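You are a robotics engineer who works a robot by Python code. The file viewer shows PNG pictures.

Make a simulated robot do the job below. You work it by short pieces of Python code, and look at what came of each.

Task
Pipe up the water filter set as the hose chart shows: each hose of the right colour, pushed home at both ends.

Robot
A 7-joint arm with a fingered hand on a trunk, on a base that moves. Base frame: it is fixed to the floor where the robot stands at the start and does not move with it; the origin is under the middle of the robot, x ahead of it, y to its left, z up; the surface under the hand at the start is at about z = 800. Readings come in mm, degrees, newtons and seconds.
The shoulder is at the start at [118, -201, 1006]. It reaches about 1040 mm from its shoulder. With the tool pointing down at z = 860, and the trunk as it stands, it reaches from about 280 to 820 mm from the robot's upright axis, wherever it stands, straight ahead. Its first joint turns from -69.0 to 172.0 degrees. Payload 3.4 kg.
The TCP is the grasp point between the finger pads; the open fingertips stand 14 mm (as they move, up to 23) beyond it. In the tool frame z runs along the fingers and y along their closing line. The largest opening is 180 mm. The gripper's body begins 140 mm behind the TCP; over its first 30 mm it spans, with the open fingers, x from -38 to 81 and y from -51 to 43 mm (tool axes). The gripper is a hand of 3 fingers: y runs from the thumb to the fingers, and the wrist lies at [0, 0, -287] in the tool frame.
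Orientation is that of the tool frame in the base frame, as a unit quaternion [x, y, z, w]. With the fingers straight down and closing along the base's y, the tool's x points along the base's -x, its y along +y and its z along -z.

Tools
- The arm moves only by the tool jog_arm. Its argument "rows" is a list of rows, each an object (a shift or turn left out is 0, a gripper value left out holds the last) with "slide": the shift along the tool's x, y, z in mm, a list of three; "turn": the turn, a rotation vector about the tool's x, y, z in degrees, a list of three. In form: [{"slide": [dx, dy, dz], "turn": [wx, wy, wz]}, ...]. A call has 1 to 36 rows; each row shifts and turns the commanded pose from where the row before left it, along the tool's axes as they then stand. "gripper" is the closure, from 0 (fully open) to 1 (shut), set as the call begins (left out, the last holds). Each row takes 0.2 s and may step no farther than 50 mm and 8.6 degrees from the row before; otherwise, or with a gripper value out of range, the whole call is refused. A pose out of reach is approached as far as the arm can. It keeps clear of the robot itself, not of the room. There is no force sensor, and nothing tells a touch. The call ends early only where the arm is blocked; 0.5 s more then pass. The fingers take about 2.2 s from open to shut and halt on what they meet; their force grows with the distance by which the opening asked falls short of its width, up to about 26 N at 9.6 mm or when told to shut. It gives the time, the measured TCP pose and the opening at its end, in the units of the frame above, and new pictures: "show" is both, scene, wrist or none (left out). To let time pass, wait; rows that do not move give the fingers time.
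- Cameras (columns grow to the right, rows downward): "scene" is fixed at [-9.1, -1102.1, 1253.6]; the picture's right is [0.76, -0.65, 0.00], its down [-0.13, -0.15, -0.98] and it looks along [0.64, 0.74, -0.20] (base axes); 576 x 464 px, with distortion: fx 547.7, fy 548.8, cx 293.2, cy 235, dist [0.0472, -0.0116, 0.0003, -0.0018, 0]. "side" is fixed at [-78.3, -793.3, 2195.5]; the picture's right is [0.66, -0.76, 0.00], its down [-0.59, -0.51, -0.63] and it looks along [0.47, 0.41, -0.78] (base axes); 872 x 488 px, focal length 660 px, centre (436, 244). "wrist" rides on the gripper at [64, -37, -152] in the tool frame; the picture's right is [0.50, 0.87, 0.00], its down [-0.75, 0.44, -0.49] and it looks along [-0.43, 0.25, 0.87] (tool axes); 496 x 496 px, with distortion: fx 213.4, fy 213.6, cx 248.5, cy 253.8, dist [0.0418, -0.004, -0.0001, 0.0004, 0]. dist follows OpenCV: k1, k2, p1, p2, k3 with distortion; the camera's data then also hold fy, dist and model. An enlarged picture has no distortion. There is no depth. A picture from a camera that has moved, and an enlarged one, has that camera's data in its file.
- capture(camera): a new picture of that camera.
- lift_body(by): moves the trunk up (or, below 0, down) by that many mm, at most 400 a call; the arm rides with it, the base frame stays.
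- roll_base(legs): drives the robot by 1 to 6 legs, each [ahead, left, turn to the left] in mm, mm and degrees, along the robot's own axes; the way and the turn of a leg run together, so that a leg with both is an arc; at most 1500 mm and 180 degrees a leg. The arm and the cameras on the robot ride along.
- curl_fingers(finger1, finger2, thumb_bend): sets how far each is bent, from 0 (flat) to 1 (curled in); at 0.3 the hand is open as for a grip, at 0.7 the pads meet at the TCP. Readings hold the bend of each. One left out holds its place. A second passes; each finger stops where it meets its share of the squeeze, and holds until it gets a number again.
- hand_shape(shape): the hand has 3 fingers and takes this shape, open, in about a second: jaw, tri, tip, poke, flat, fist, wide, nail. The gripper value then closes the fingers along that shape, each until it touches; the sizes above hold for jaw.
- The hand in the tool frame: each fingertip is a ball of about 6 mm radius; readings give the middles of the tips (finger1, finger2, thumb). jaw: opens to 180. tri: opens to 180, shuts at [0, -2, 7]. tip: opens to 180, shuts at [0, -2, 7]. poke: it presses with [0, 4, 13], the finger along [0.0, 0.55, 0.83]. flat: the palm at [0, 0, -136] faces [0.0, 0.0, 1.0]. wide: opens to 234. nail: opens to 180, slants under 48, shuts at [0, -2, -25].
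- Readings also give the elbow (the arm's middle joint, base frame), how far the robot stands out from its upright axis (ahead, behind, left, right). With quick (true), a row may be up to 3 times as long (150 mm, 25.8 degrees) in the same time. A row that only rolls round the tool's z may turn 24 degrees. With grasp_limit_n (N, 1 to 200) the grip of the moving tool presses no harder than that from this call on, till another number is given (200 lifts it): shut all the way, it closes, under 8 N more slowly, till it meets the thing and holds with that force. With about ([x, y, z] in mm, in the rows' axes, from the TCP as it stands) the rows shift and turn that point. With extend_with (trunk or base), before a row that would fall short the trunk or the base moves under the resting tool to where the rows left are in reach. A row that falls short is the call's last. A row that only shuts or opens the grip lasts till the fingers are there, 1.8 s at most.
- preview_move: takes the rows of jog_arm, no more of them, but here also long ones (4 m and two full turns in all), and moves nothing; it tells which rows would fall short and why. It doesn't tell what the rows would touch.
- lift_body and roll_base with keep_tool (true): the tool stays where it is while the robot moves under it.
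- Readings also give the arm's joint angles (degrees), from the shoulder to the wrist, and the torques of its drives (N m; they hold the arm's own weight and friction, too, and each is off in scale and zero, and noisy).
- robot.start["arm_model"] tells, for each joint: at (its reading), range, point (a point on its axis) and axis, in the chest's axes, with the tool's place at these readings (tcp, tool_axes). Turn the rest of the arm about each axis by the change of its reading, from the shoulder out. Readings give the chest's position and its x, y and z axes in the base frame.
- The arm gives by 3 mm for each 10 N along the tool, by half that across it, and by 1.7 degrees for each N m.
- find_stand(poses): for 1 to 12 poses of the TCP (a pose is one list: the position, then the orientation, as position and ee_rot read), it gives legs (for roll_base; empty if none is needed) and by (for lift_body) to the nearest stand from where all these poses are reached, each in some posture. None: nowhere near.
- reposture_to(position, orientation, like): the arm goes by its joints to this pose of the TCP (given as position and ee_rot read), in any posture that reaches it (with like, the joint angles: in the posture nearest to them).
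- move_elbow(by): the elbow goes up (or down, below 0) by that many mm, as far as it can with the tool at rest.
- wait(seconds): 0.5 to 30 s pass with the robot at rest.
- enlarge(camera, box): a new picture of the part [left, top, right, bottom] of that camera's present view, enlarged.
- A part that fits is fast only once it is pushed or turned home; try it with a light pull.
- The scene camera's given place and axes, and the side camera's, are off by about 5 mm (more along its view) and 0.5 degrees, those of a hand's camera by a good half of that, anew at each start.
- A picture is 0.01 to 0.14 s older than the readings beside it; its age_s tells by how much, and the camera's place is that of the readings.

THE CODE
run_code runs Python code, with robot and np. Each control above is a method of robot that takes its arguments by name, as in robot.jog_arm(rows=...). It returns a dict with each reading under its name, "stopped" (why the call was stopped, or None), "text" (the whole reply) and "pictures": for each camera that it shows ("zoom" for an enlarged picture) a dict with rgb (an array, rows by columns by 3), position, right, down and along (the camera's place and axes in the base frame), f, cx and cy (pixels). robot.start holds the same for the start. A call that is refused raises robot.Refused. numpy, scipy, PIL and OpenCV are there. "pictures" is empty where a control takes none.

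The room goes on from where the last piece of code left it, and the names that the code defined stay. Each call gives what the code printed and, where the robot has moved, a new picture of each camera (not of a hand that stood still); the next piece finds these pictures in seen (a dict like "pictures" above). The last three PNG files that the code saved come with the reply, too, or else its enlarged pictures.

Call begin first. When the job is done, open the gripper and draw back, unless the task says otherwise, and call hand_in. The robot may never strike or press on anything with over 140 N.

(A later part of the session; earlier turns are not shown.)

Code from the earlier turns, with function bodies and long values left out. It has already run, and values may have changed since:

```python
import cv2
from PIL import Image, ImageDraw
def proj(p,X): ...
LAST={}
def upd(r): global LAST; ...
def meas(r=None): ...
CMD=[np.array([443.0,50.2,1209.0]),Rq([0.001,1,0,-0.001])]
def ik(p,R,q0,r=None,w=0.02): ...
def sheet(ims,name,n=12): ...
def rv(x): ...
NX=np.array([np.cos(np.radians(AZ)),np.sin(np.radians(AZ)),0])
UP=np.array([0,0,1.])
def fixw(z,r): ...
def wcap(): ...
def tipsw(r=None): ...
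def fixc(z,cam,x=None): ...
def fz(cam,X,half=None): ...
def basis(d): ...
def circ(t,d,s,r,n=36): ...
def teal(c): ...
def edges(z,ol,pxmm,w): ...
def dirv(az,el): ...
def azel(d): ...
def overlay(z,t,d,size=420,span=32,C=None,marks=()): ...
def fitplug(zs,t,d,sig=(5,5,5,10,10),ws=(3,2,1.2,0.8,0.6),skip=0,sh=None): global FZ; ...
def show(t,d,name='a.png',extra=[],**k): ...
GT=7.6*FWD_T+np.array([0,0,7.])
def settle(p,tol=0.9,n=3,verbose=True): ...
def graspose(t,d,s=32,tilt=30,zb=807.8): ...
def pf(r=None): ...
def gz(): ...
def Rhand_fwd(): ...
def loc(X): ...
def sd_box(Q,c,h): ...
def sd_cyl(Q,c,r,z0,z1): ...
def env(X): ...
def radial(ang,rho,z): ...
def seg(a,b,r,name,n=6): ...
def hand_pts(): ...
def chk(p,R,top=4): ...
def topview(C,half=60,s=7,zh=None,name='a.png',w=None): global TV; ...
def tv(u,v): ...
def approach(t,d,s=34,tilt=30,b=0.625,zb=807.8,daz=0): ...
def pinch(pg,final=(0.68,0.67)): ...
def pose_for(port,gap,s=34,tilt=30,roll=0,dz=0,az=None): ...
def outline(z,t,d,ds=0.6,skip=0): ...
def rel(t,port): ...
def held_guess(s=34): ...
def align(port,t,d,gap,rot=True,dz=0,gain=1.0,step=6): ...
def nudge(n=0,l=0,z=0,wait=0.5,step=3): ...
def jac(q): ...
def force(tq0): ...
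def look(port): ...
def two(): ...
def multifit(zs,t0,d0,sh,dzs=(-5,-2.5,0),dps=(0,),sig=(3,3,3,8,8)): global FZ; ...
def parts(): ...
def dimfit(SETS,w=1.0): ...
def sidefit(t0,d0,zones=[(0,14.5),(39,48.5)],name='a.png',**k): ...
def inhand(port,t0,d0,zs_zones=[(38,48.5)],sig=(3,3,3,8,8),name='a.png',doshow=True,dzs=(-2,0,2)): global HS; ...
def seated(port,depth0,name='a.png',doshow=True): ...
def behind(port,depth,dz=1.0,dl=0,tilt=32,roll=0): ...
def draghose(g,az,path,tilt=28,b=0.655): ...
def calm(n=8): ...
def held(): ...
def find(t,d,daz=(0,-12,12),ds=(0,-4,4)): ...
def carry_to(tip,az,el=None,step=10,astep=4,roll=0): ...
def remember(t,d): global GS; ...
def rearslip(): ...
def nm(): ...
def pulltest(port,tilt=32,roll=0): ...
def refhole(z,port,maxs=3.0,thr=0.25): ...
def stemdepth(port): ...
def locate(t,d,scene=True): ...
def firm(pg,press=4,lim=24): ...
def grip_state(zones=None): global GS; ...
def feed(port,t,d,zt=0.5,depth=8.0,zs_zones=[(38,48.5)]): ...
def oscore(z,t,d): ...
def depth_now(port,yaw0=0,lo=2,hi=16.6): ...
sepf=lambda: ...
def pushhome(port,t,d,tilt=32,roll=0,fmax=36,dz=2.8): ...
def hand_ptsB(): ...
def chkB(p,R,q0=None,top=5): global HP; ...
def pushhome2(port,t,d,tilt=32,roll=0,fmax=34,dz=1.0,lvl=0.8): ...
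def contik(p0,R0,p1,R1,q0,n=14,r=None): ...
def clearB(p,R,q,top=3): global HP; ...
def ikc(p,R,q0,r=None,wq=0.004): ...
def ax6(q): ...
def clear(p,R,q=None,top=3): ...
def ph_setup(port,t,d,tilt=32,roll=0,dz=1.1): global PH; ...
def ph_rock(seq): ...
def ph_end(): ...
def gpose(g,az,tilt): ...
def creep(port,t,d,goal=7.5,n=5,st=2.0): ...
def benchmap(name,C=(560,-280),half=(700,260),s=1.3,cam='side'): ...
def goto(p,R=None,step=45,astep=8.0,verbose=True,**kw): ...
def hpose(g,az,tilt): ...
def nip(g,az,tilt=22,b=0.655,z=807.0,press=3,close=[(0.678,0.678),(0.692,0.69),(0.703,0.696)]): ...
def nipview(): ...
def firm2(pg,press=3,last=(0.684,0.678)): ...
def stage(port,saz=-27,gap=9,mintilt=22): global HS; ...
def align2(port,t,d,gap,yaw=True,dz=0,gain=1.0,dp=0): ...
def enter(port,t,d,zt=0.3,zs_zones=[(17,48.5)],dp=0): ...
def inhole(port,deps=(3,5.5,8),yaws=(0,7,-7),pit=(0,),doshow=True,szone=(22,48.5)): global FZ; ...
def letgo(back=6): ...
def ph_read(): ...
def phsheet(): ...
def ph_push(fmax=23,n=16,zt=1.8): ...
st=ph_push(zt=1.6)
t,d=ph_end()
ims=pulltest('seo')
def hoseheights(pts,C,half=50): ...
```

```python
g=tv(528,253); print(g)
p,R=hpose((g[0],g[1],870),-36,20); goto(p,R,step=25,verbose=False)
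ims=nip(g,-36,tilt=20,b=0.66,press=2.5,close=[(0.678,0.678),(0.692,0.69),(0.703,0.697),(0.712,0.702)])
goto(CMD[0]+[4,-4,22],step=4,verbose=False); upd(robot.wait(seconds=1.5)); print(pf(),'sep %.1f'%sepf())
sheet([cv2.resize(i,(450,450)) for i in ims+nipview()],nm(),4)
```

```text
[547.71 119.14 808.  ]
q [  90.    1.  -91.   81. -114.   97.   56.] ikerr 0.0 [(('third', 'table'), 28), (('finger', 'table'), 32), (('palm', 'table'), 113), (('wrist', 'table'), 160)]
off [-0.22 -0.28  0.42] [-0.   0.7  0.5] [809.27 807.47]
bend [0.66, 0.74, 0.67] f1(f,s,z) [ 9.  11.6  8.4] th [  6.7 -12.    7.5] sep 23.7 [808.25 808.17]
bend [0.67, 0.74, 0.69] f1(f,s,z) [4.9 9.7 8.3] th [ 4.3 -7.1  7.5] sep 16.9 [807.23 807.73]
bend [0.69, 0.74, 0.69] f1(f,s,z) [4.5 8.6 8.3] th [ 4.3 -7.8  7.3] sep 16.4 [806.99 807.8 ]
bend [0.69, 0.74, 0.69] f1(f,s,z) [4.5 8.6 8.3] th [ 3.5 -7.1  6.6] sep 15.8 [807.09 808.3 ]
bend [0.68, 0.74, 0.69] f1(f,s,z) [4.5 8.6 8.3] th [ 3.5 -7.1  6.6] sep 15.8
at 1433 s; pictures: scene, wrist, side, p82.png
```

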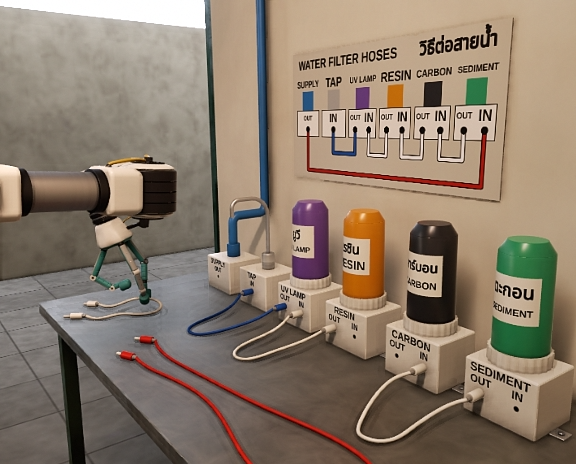

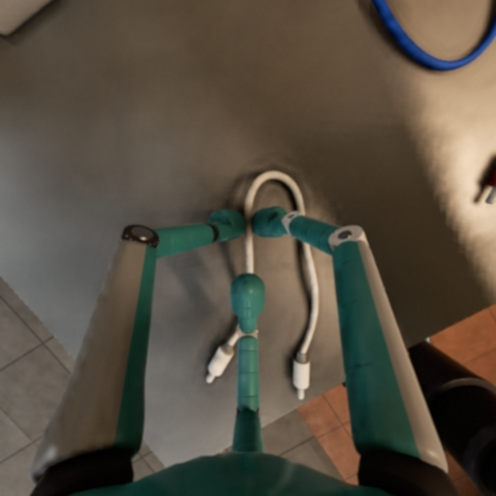

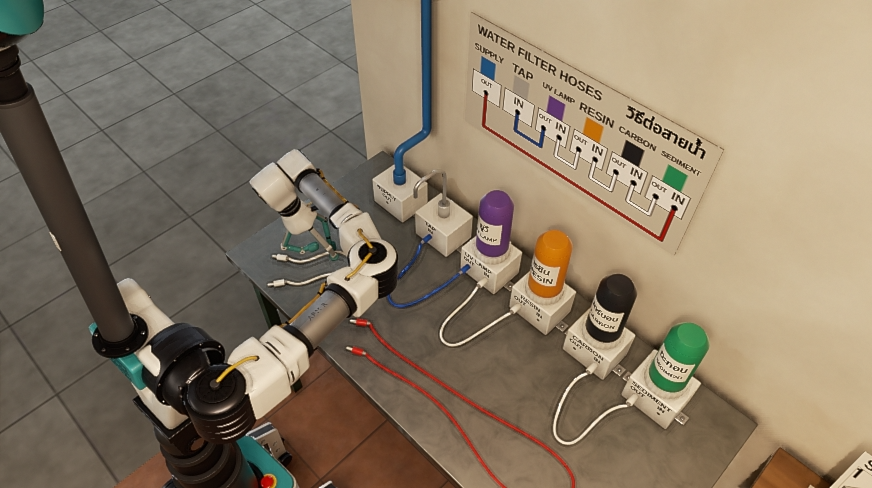

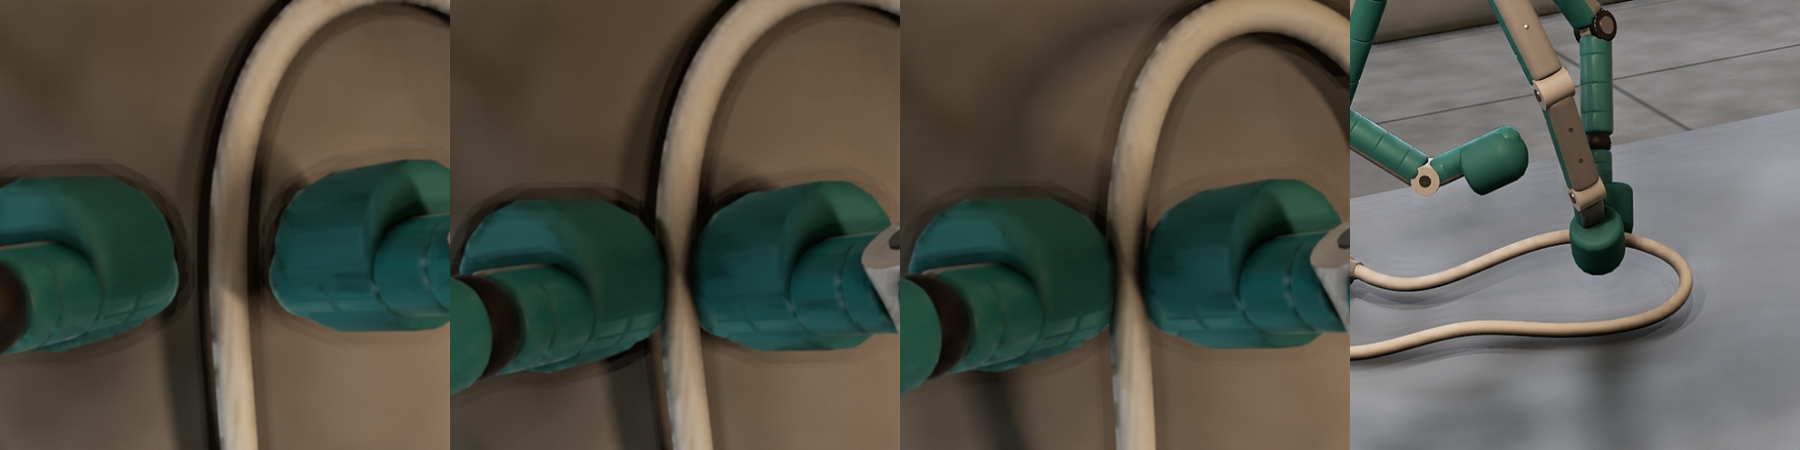

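```python
ims=[]
for g in [(575,95,870),(585,80,940),(560,85,1020),(540,90,1100)]:
    p,R=hpose(g,-36,20); q,e=ik(p,R,np.array(LAST['joint angles'])); print(q.round(0),round(e,1),clear(p,R,q,1))
    goto(p,R,step=8,verbose=False); upd(robot.wait(seconds=0.7)); print(pf(),'sep %.1f'%sepf())
    ims.append(fz('scene',np.array([530,110,940.]),half=85)['rgb'][:,60:516])
    if sepf()<13.8: break
sheet(ims,nm(),4)
```

```text
[  95.    4.  -88.   81. -110.   99.   50.] 0.0 [(('third', 'table'), 91)]
bend [0.68, 0.74, 0.69] f1(f,s,z) [4.5 8.6 8.3] th [ 3.5 -7.1  6.6] sep 15.8
[ 100.    6.  -84.   80. -106.  104.   47.] 0.0 [(('camera', 'spout'), 138)]
bend [0.69, 0.74, 0.69] f1(f,s,z) [4.5 8.6 8.3] th [ 4.5 -7.9  7.9] sep 16.5
[109.   5. -83.  80. -98. 107.  48.] 0.0 [(('finger', 'spout'), 172)]
bend [0.69, 0.74, 0.69] f1(f,s,z) [3.3 8.6 8.3] th [ 4.5 -7.9  7.9] sep 16.6
[119.   4. -86.  77. -88. 107.  47.] 0.0 [(('finger', 'spout'), 200)]
bend [0.69, 0.74, 0.69] f1(f,s,z) [3.3 8.6 8.3] th [ 4.5 -7.9  7.9] sep 16.6
at 1446 s; pictures: scene, wrist, side, p83.png
```

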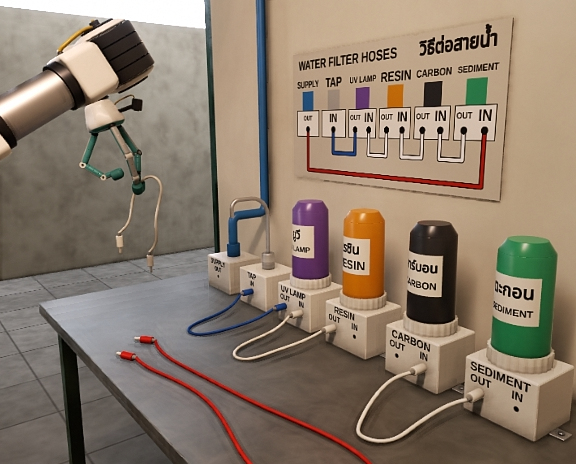

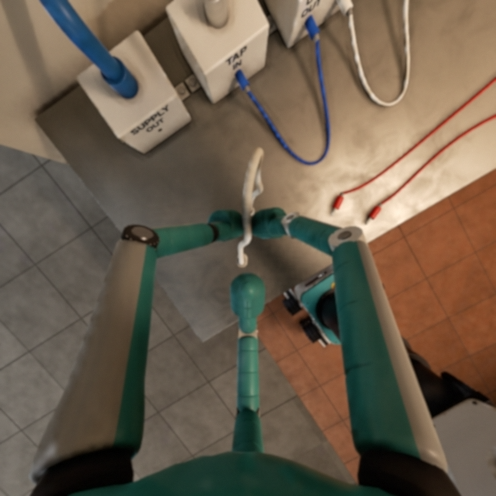

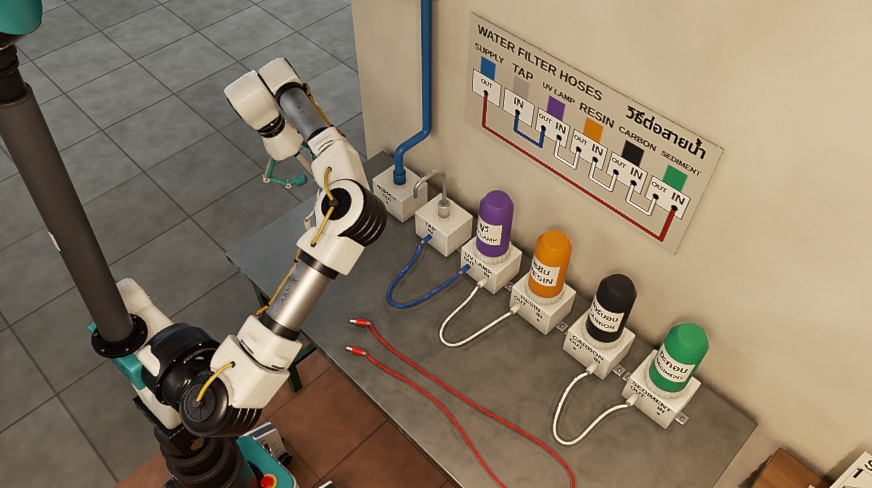

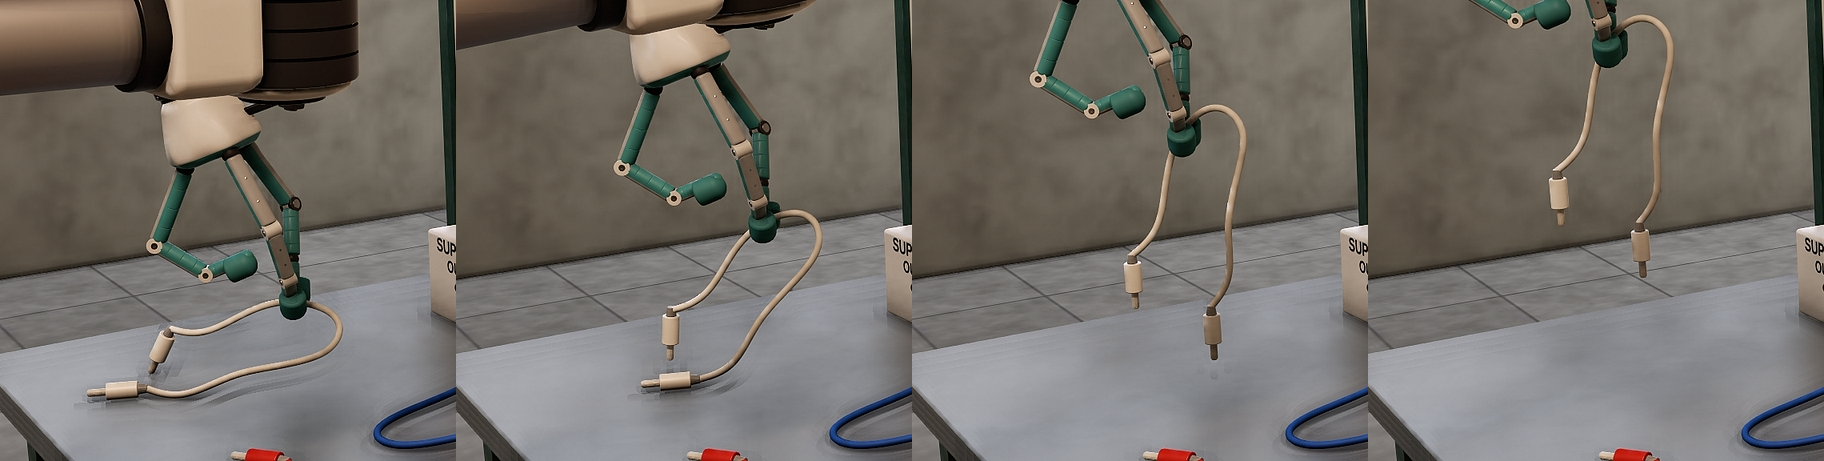

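```python
path=[((530,-50,1060),-45,18),((540,-250,1055),-70,14),((580,-460,1050),-94,12),((655,-465,1035),-94,12)]
lay=[(657,-465,1015),(648,-464,995),(625,-463,972),(585,-461,942),(540,-459,900),(500,-457,862),(475,-456,838)]
q=np.array(LAST['joint angles']); ok=True
for g,az,tl in path+[(g,-94,12) for g in lay]:
    p,R=hpose(g,az,tl); q,e=ik(p,R,q); c=clear(p,R,q,1); ok&=(e<0.5 and c[0][1]>15); print(g,q.round(0),round(e,1),c)
assert ok
for g,az,tl in path:
    p,R=hpose(g,az,tl); goto(p,R,step=14,astep=3,verbose=False)
    assert sepf()>13.8
upd(robot.wait(seconds=1.5)); ims=[]
for i,g in enumerate(lay):
    p,R=hpose(g,-94,12); goto(p,R,step=9,astep=3,verbose=False)
    if i in (0,2,4,6): upd(robot.wait(seconds=0.5)); ims.append(fz('scene',np.array([600,-470,850.]),half=100)['rgb'])
print(pf()); sheet(ims,nm(),2)
```

```text
(530, -50, 1060) [125.  24. -98.  95. -80.  99.  53.] 0.0 [(('finger', 'spout'), 129)]
(540, -250, 1055) [ 126.   47. -103.   95.  -82.  104.   55.] 0.0 [(('finger', 'can2'), 158)]
(580, -460, 1050) [ 126.   58. -108.   73.  -89.  106.   45.] 0.0 [(('finger', 'can4'), 119)]
(655, -465, 1035) [ 120.   47. -108.   54.  -89.  101.   36.] 0.0 [(('finger', 'can4'), 55)]
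(657, -465, 1015) [ 119.   48. -108.   54.  -89.  100.   37.] 0.0 [(('finger', 'can4'), 49)]
(648, -464, 995) [ 118.   50. -109.   59.  -89.   98.   40.] 0.0 [(('finger', 'can4'), 54)]
(625, -463, 972) [ 117.   54. -109.   66.  -90.   97.   43.] 0.0 [(('finger', 'can4'), 71)]
(585, -461, 942) [ 117.   60. -110.   77.  -91.   95.   48.] 0.0 [(('finger', 'can4'), 104)]
(540, -459, 900) [ 116.   67. -111.   88.  -93.   92.   53.] 0.0 [(('finger', 'table'), 123)]
(500, -457, 862) [ 114.   72. -113.   96.  -96.   90.   57.] 0.0 [(('finger', 'table'), 85)]
(475, -456, 838) [ 113.   75. -114.  101.  -98.   88.   59.] 0.0 [(('finger', 'table'), 61)]
bend [0.7, 0.74, 0.69] f1(f,s,z) [2.  5.4 7.4] th [ 4.5 -7.9  7.9]
at 1474 s; pictures: scene, wrist, side, p84.png
```

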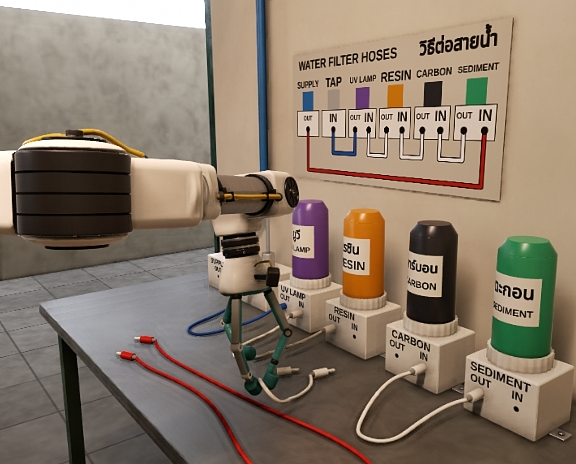

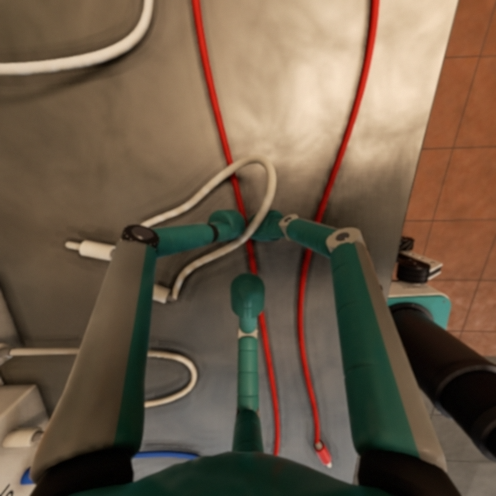

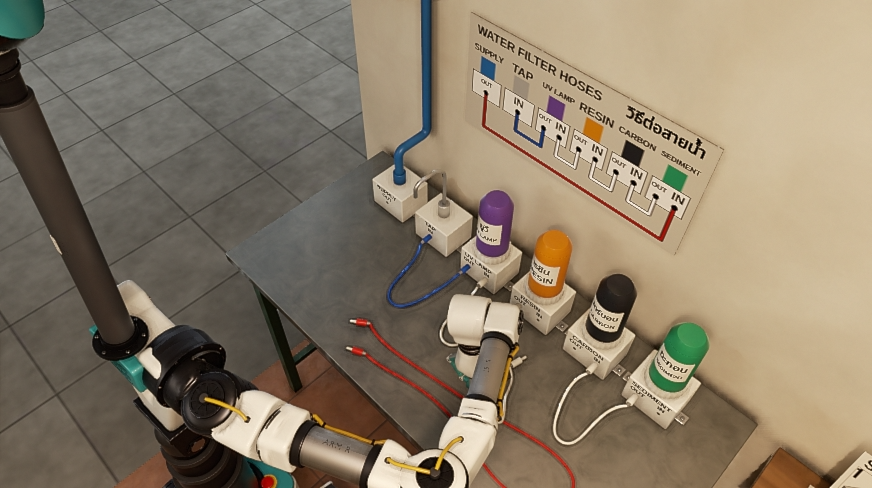

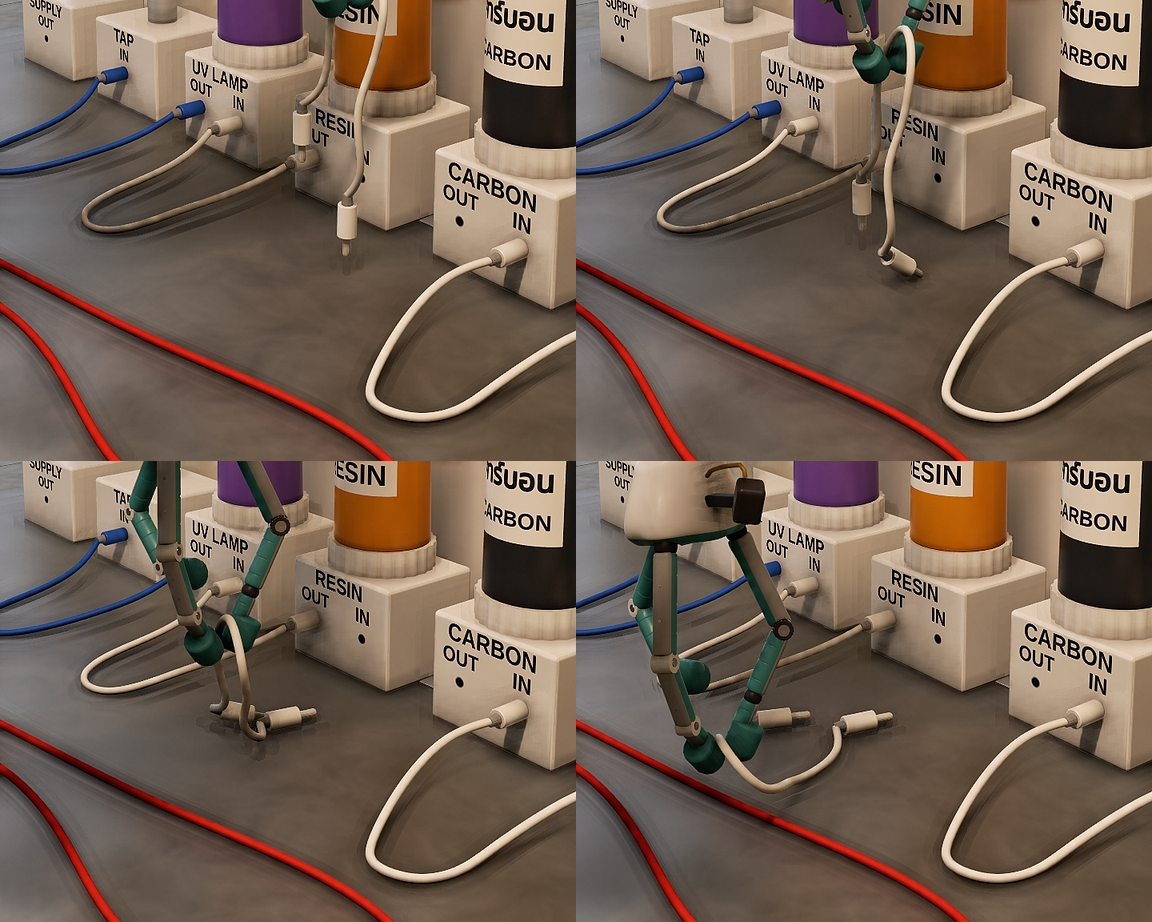

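```python
p,R=hpose((470,-456,818),-94,12); goto(p,R,step=5,verbose=False)
upd(robot.curl_fingers(finger1=0.66,thumb_bend=0.66)); upd(robot.curl_fingers(finger1=0.625,thumb_bend=0.625)); upd(robot.wait(seconds=0.5))
im0=gz()['rgb']
goto(CMD[0]+[0,0,50],step=10,verbose=False)
upd(robot.curl_fingers(finger1=0.59,thumb_bend=0.59))
for g,az,tl in [((520,-450,885),-50,20),((590,-440,880),-15,30)]:
    p,R=gpose(g,az,tl); chk(p,R,2); goto(p,R,step=25,verbose=False)
upd(robot.wait(seconds=0.6)); topview([570,-440],half=110,s=4,name=nm())
```

```text
q [ 117.   77. -111.  108. -106.   85.   22.] ikerr 0.0 [(('third', 'table'), 105), (('finger', 'table'), 108)]
q [ 113.   81. -110.  107. -110.   64.  -13.] ikerr 0.0 [(('third', 'table'), 86), (('finger', 'table'), 104)]
at 1484 s; pictures: scene, wrist, side, p85.png
```

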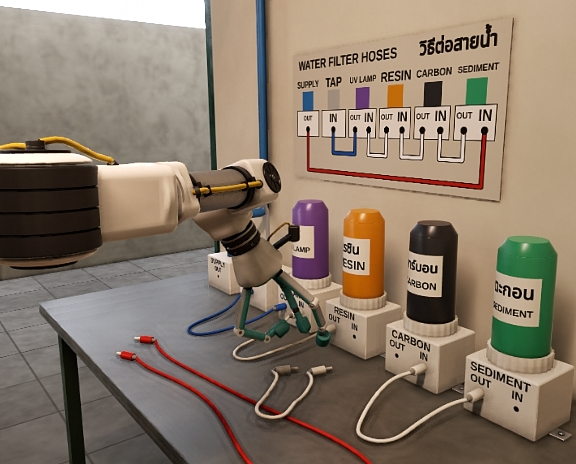

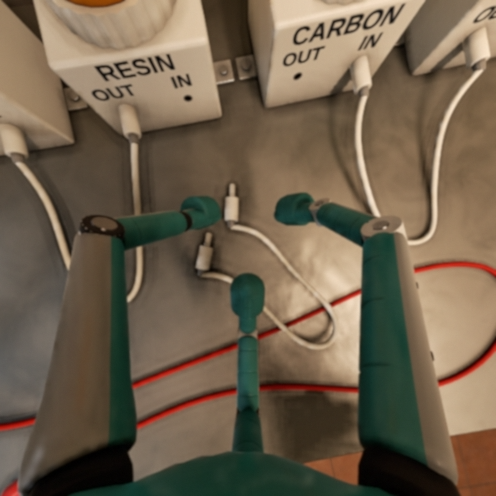

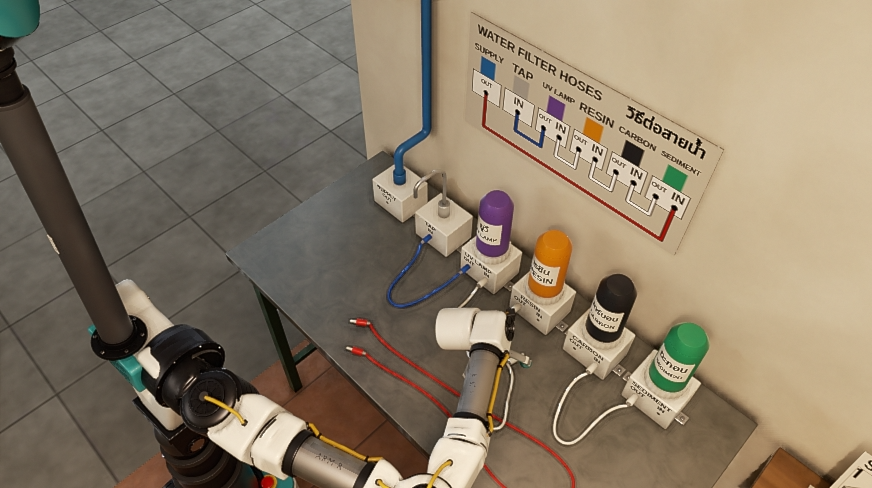

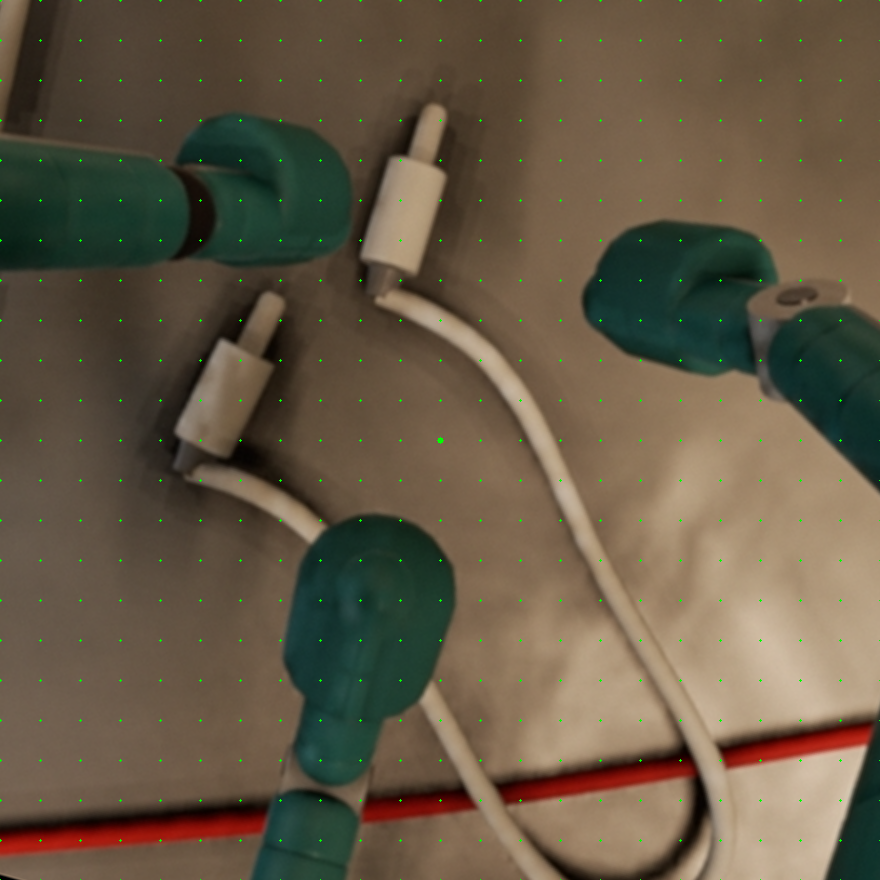

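```python
t,d=find(tv(437,103),dirv(-16,0))
t,d,pg=approach(t,d,s=35,tilt=33,b=0.642,zb=808.5)
```

```text
found [ 653.   -439.07  808.13] [-16.8  -1.7] [189] 182
q [ 103.   75. -111.  104. -120.   56.   -2.] ikerr 0.0 [(('third', 'table'), 10), (('finger', 'table'), 33), (('palm', 'table'), 94), (('finger', 'box3'), 96)]
plug [ 652.68 -438.92  808.99] [-17.   -0.5] [192, 124] 273 axis z at 32: 809.3
settled [-0.96 -0.87  0.37] cmd off [-1.97 -0.06 -1.5 ]
plug [ 652.19 -439.25  808.82] [-16.9  -0.3] [188, 98] 258 axis z at 32: 809.0
left to go [ 0.46  0.48 -4.37]
at 1491 s; pictures: scene, wrist, side, a.png
```

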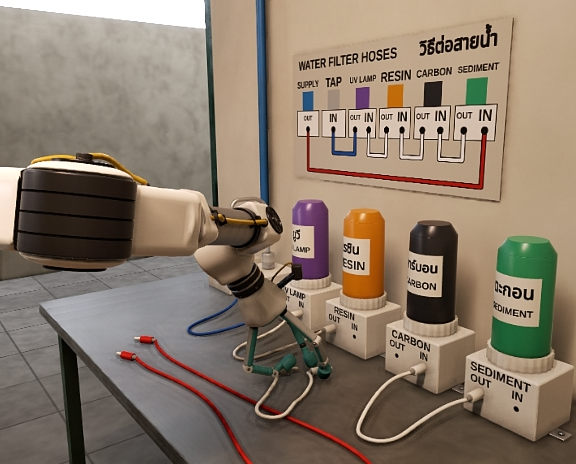

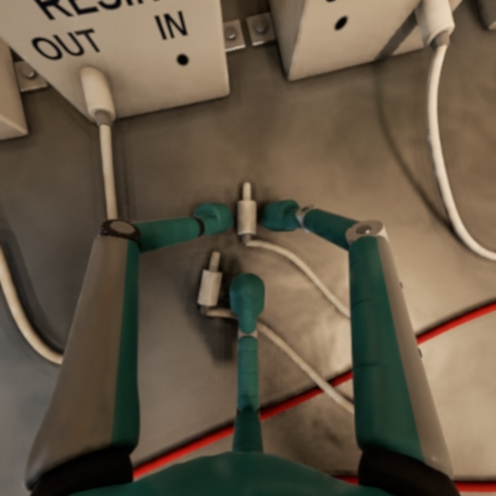

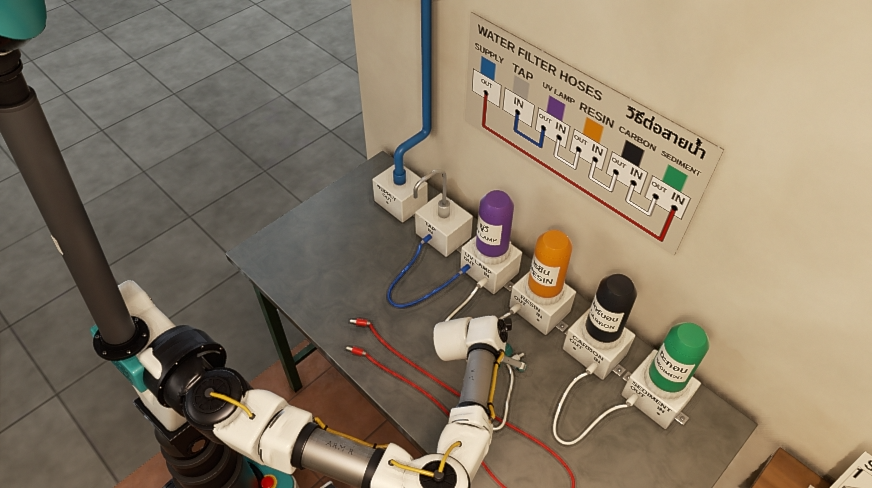

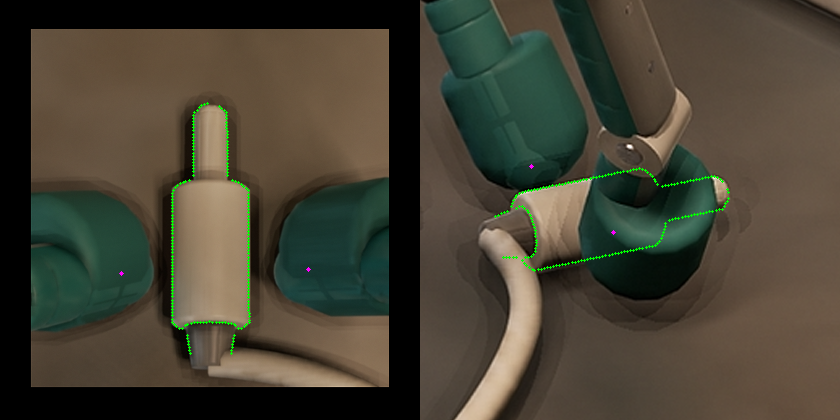

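```python
def gsok():
    t_,d_=held(); d0=Rhand_fwd(); p,R=meas(); s=(t_-p-R@GT)@d0
    return sepf()>20.5 and abs((azel(d_)[0]-azel(d0)[0]+180)%360-180)<13 and 29<s<38 and abs(azel(d_)[1])<8
firm2(pg,last=(0.686,0.682))
if gsok():
    carry_to(np.array([670,-510,828.]),-24); print(pf()); print(grip_state())
    t,d=stage('cao',saz=-25)
```

```text
off [ 1.64 -0.78  0.47]
pressed [-0.1  0.1 -4.4] bend [0.66, 0.74, 0.67] f1(f,s,z) [ 8.1 13.4  8. ] th [  7.4 -12.5   7.7] [807.92 807.68]
bend [0.66, 0.74, 0.66] f1(f,s,z) [ 7.3 13.7  7.5] th [  7.  -13.4   6.9] [808.31 808.55]
bend [0.66, 0.74, 0.68] f1(f,s,z) [ 7.4 12.1  8.1] th [  5.7 -10.6   8.4] [807.88 806.53]
1 bend [0.66, 0.74, 0.68] f1(f,s,z) [ 5.8 14.7  8.4] th [ 5.6 -9.8  7.4]
tip f,l,z [33.5 -0.  -1.2] yaw 3.1 pitch -2.6 inl 112
q [ 104.   74. -109.   97. -118.   60.   -1.] ikerr 0.0 [(('third', 'table'), 30), (('finger', 'table'), 53), (('finger', 'box3'), 65)]
bend [0.66, 0.74, 0.68] f1(f,s,z) [ 5.8 14.7  8.4] th [ 5.6 -9.8  7.4]
tip f,l,z [33.5  0.2 -1.2] yaw 3.4 pitch -2.3 inl 110
q [ 103.   72. -107.   90. -115.   59.   -4.] ikerr 0.0 [(('finger', 'box4'), 41), (('third', 'table'), 42), (('finger', 'box3'), 42)]
bend [0.66, 0.74, 0.68] f1(f,s,z) [ 5.8 14.7  8.4] th [ 5.6 -9.8  7.4]
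tip f,l,z [33.8  0.1 -1.4] yaw 3.6 pitch -1.0 inl 107
tip [ 697.69 -526.72  839.01] az,pitch [-24.8  -0.5] {'n': [114, 92], 'inl': 173, 'shift': array([-0.29, -0.46, -0.  ,  0.01]), 'sd': array([0.47, 0.42, 0.29, 0.19, 0.22])} axis over balls -2.5551972746440805
predicted [-8.82 -0.79 -1.01] [-4.1 -0.6]
tip n,l,z [-8.22 -1.35 -0.24] yaw,pitch [-0.9 -0.1] n [123, 58] 161 sd [0.09 0.09 0.37 0.16 0.51] holeshift [ 0.24 -0.65  0.13]
bend [0.66, 0.74, 0.68] f1(f,s,z) [ 5.8 14.7  8.4] th [ 5.6 -9.8  7.4]
q [ 102.   73. -108.   78.  -95.   46.  -43.] ikerr 0.0 [(('finger', 'box4'), 19), (('finger', 'ring4'), 24), (('finger', 'can4'), 30), (('finger', 'box3'), 33)]
tilt 33.495302382584555
at 1511 s; pictures: scene, wrist, side, p86.png
```

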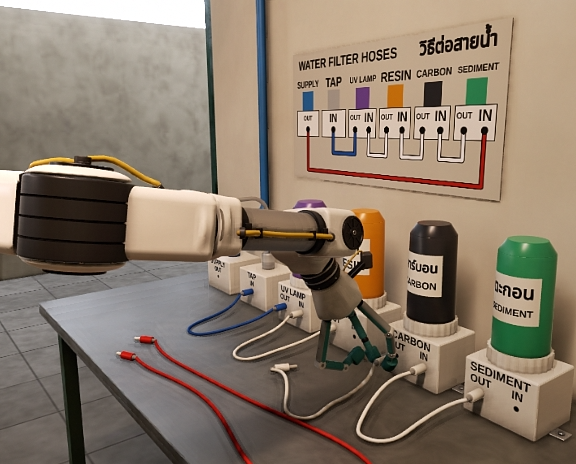

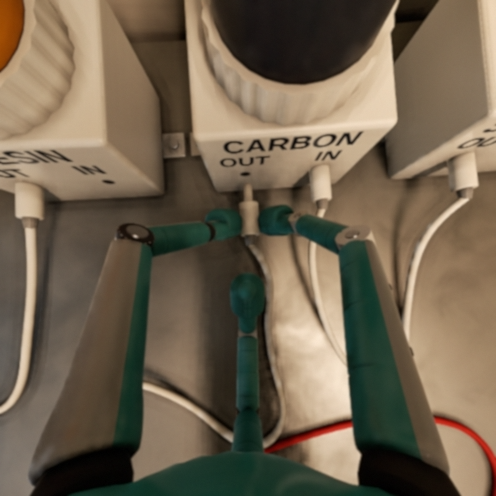

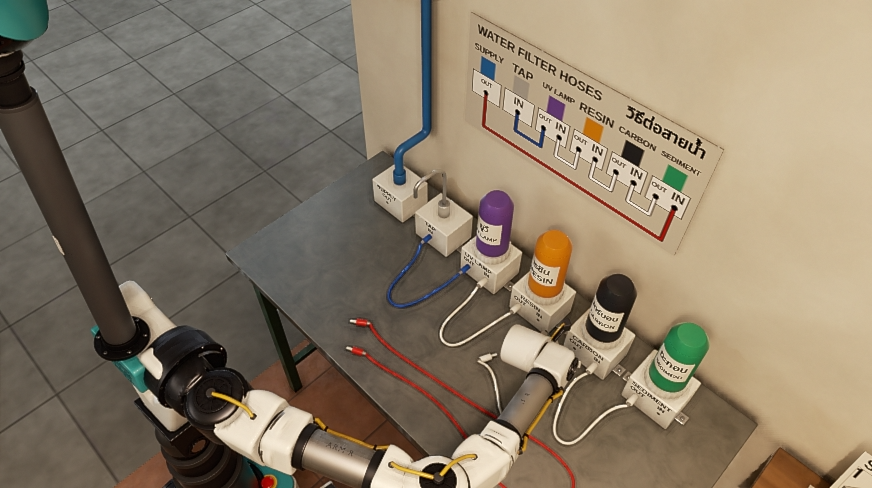

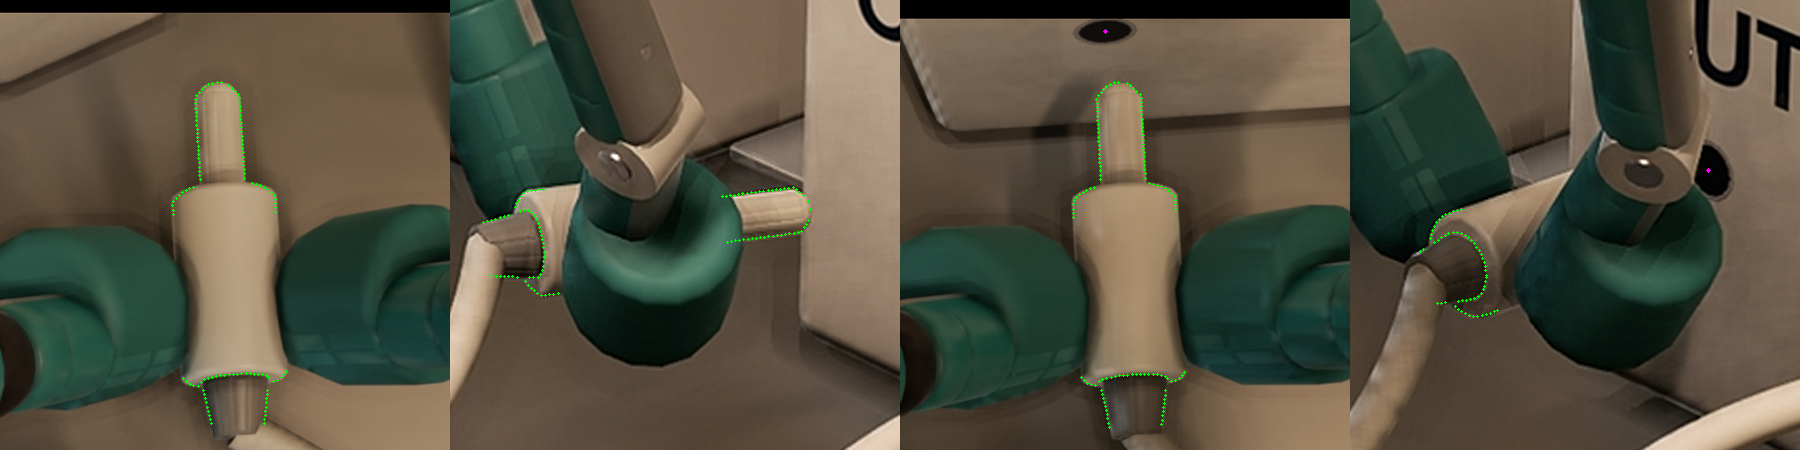

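```python
t,d=enter('cao',t,d)
if rel(t,'cao')[0]>1.2: t,d=creep('cao',t,d,n=6)
```

```text
tip n,l,z [-4.27  0.12  0.68] yaw,pitch [0.1 0.7] n [121, 94] 189 sd [0.09 0.09 0.25 0.16 0.37] holeshift [0.08 0.01 0.03]
tip n,l,z [-2.19 -0.32  0.72] yaw,pitch [0.1 0.6] n [118, 92] 188 sd [0.09 0.09 0.25 0.16 0.38] holeshift [ 0.52 -0.29  0.23]
n 0.3 slip [-0.16  0.08  0.1 ] 57 [-0.1 -0.4  0.1] bend [0.66, 0.74, 0.68] f1(f,s,z) [ 5.8 14.7  8.4] th [ 5.6 -9.8  7.4]
n 2.6 slip [-0.15  0.08  0.1 ] 57 [ 0.1 -0.6 -0.4] bend [0.66, 0.74, 0.68] f1(f,s,z) [ 5.8 14.7  8.4] th [ 5.6 -9.8  7.4]
tip n,l,z [ 1.92 -0.51  0.15] yaw,pitch [0.1 0.6] [111, 85] 172 pads [-32.87  -1.38   0.55]
s 34.8 [0.4 0.4 0.4] bend [0.66, 0.74, 0.68] f1(f,s,z) [ 5.8 14.7  8.4] th [ 5.6 -9.8  7.4]
tip n,l,z [ 2.9  -0.46  0.64] yaw,pitch [-0.9 -0.8] [107, 85] 165 pads [-32.45  -0.15   1.75]
s 35.4 [ 2.7 -0.1 -0.1] bend [0.66, 0.74, 0.68] f1(f,s,z) [ 4.7 12.9  7.5] th [ 5.6 -9.   6.6]
tip n,l,z [ 3.88 -0.7   0.43] yaw,pitch [-0.1  1. ] [106, 87] 168 pads [-30.09  -1.81  -0.04]
s 34.0 [ 3.7 -0.1  0.3] bend [0.66, 0.74, 0.68] f1(f,s,z) [ 4.7 14.4  7.4] th [ 5.6 -9.   6.6]
tip n,l,z [ 4.91 -0.34  0.39] yaw,pitch [-0.1  1. ] [103, 85] 163 pads [-29.87  -0.45   0.52]
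s 34.8 [ 5.7 -0.6 -0.5] bend [0.66, 0.74, 0.68] f1(f,s,z) [ 3.7 13.6  8.1] th [ 5.6 -9.   6.6]
tip n,l,z [ 5.8  -0.34  0.56] yaw,pitch [-0.5  1.1] [100, 85] 151 pads [-29.07   1.03   1.92]
s 34.9 [ 3.1 -0.6  1.1] bend [0.66, 0.74, 0.68] f1(f,s,z) [ 3.7 13.6  8.1] th [ 5.6 -9.   6.6]
tip n,l,z [ 8.21 -1.01  0.72] yaw,pitch [-1.   2.1] [95, 84] 149 pads [-26.7    0.09   0.32]
at 1521 s; pictures: scene, wrist, side, p87.png, p88.png
```

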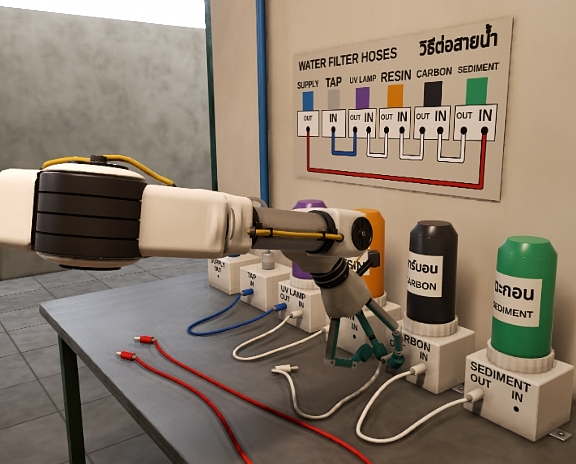

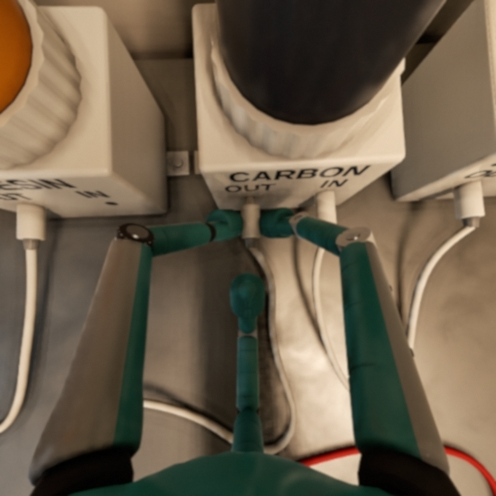

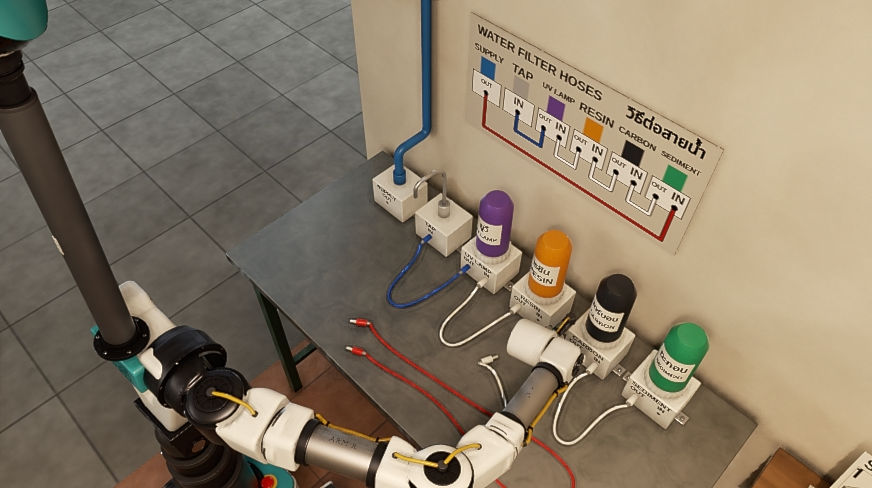

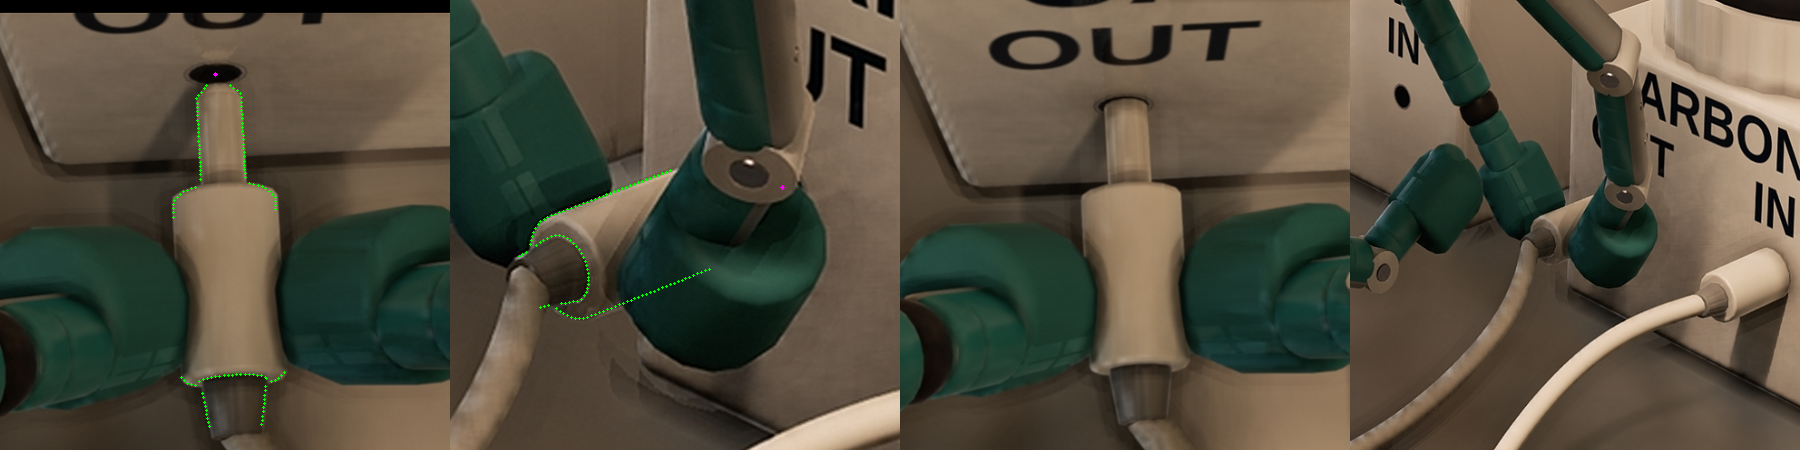

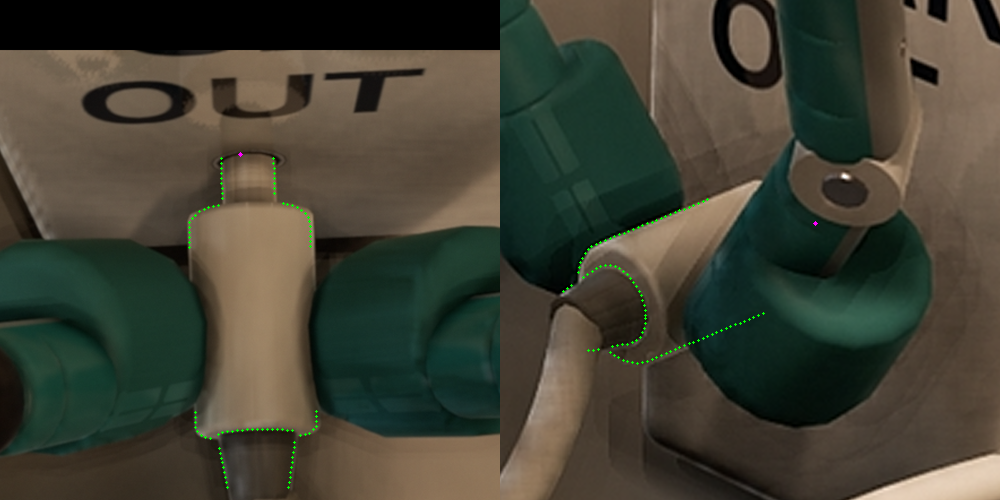

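```python
def finish(port,roll=0,deps=(8,9.5),dz=0.6,zt=1.6):
    global t,d
    t,d=inhole(port,deps=deps,yaws=(0,-3,3),pit=(0,4),doshow=False)
    t,d=ph_setup(port,t,d,tilt=32,dz=dz,roll=roll); PH['upv']=rv(NX*roll)@UP
    upd(robot.curl_fingers(finger1=0.702,thumb_bend=0.693)); print(pf(),sepf())
    st=ph_push(zt=zt); print(st); phsheet(); return st
letgo(8); st=finish('cao')
```

```text
tip n,l,z [ 9.02 -0.44  0.74] yaw,pitch [-2.4  2.5] [91, 89] 140 pads [-27.08   2.61   4.24]
tip n,l,z [9.48 0.02 0.62] yaw,pitch [-2.4  2.8] [86, 83] 133 pads [-33.63   2.59   2.85]
start off [-0.3  -0.98  0.41] cmd off [-1.81  0.03 -1.28]
on ferrule bend [0.68, 0.74, 0.69] f1(f,s,z) [ 4.6 10.7  8.2] th [ 5.  -7.6  7.6] sep 18.4 tips [-41.24  -0.11  -2.66] ferrule [-38.92   2.03  -1.75]
bend [0.7, 0.74, 0.66] f1(f,s,z) [5.6 4.9 7.2] th [  6.6 -11.8   6.2] 16.80029761641144
cmd [ 2.5 -0.8  0.7] pad [-37.5   0.9  -0.4] tips [-40.6   0.6  -3.5] F [ 2.9 -1.1 -0.9] sep 15.9 depth 8.4 yaw -0.8
cmd [ 5.  -1.   1.8] pad [-35.9   1.5   1.4] tips [-39.5   2.1  -0.9] F [ 3.8 -2.3  0.2] sep 16.5 depth 9.8 yaw -0.8
cmd [ 7.5 -1.1  2.4] pad [-35.6  -0.6   2.3] tips [-38.9  -1.   -1. ] F [ 9.  -2.2 -1.3] sep 16.1 depth 10.1 yaw -0.5
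cmd [10.  -1.   2.4] pad [-34.7   0.3   1. ] tips [-38.1  -0.1  -2. ] F [13.7 -2.4 -1.4] sep 14.4 depth 10.5 yaw -1.9
cmd [12.5 -1.5  2.7] pad [-32.4  -0.7   0.2] tips [-35.9  -0.9  -2.2] F [13.9 -3.3  1.1] sep 13.6 depth 12.7 yaw -0.5
cmd [15.  -1.3  3.3] pad [-27.5  -0.5   1.2] tips [-31.9  -0.7  -0.8] F [10.6 -2.5  0.5] sep 13.7 depth 17.8 yaw -1.8
cmd [17.5 -1.8  3.5] pad [-29.6  -1.3   1. ] tips [-34.   -1.5  -1. ] F [14.9 -3.4  1.9] sep 13.7 depth 15.7 yaw -1.8
cmd [20.  -2.1  3.8] pad [-29.2  -0.7   0.9] tips [-33.5  -1.4  -2.2] F [20.2 -3.2 -0.3] sep 14.1 depth 15.5 yaw -1.7
home
at 1548 s; pictures: scene, wrist, side, p89.png
```

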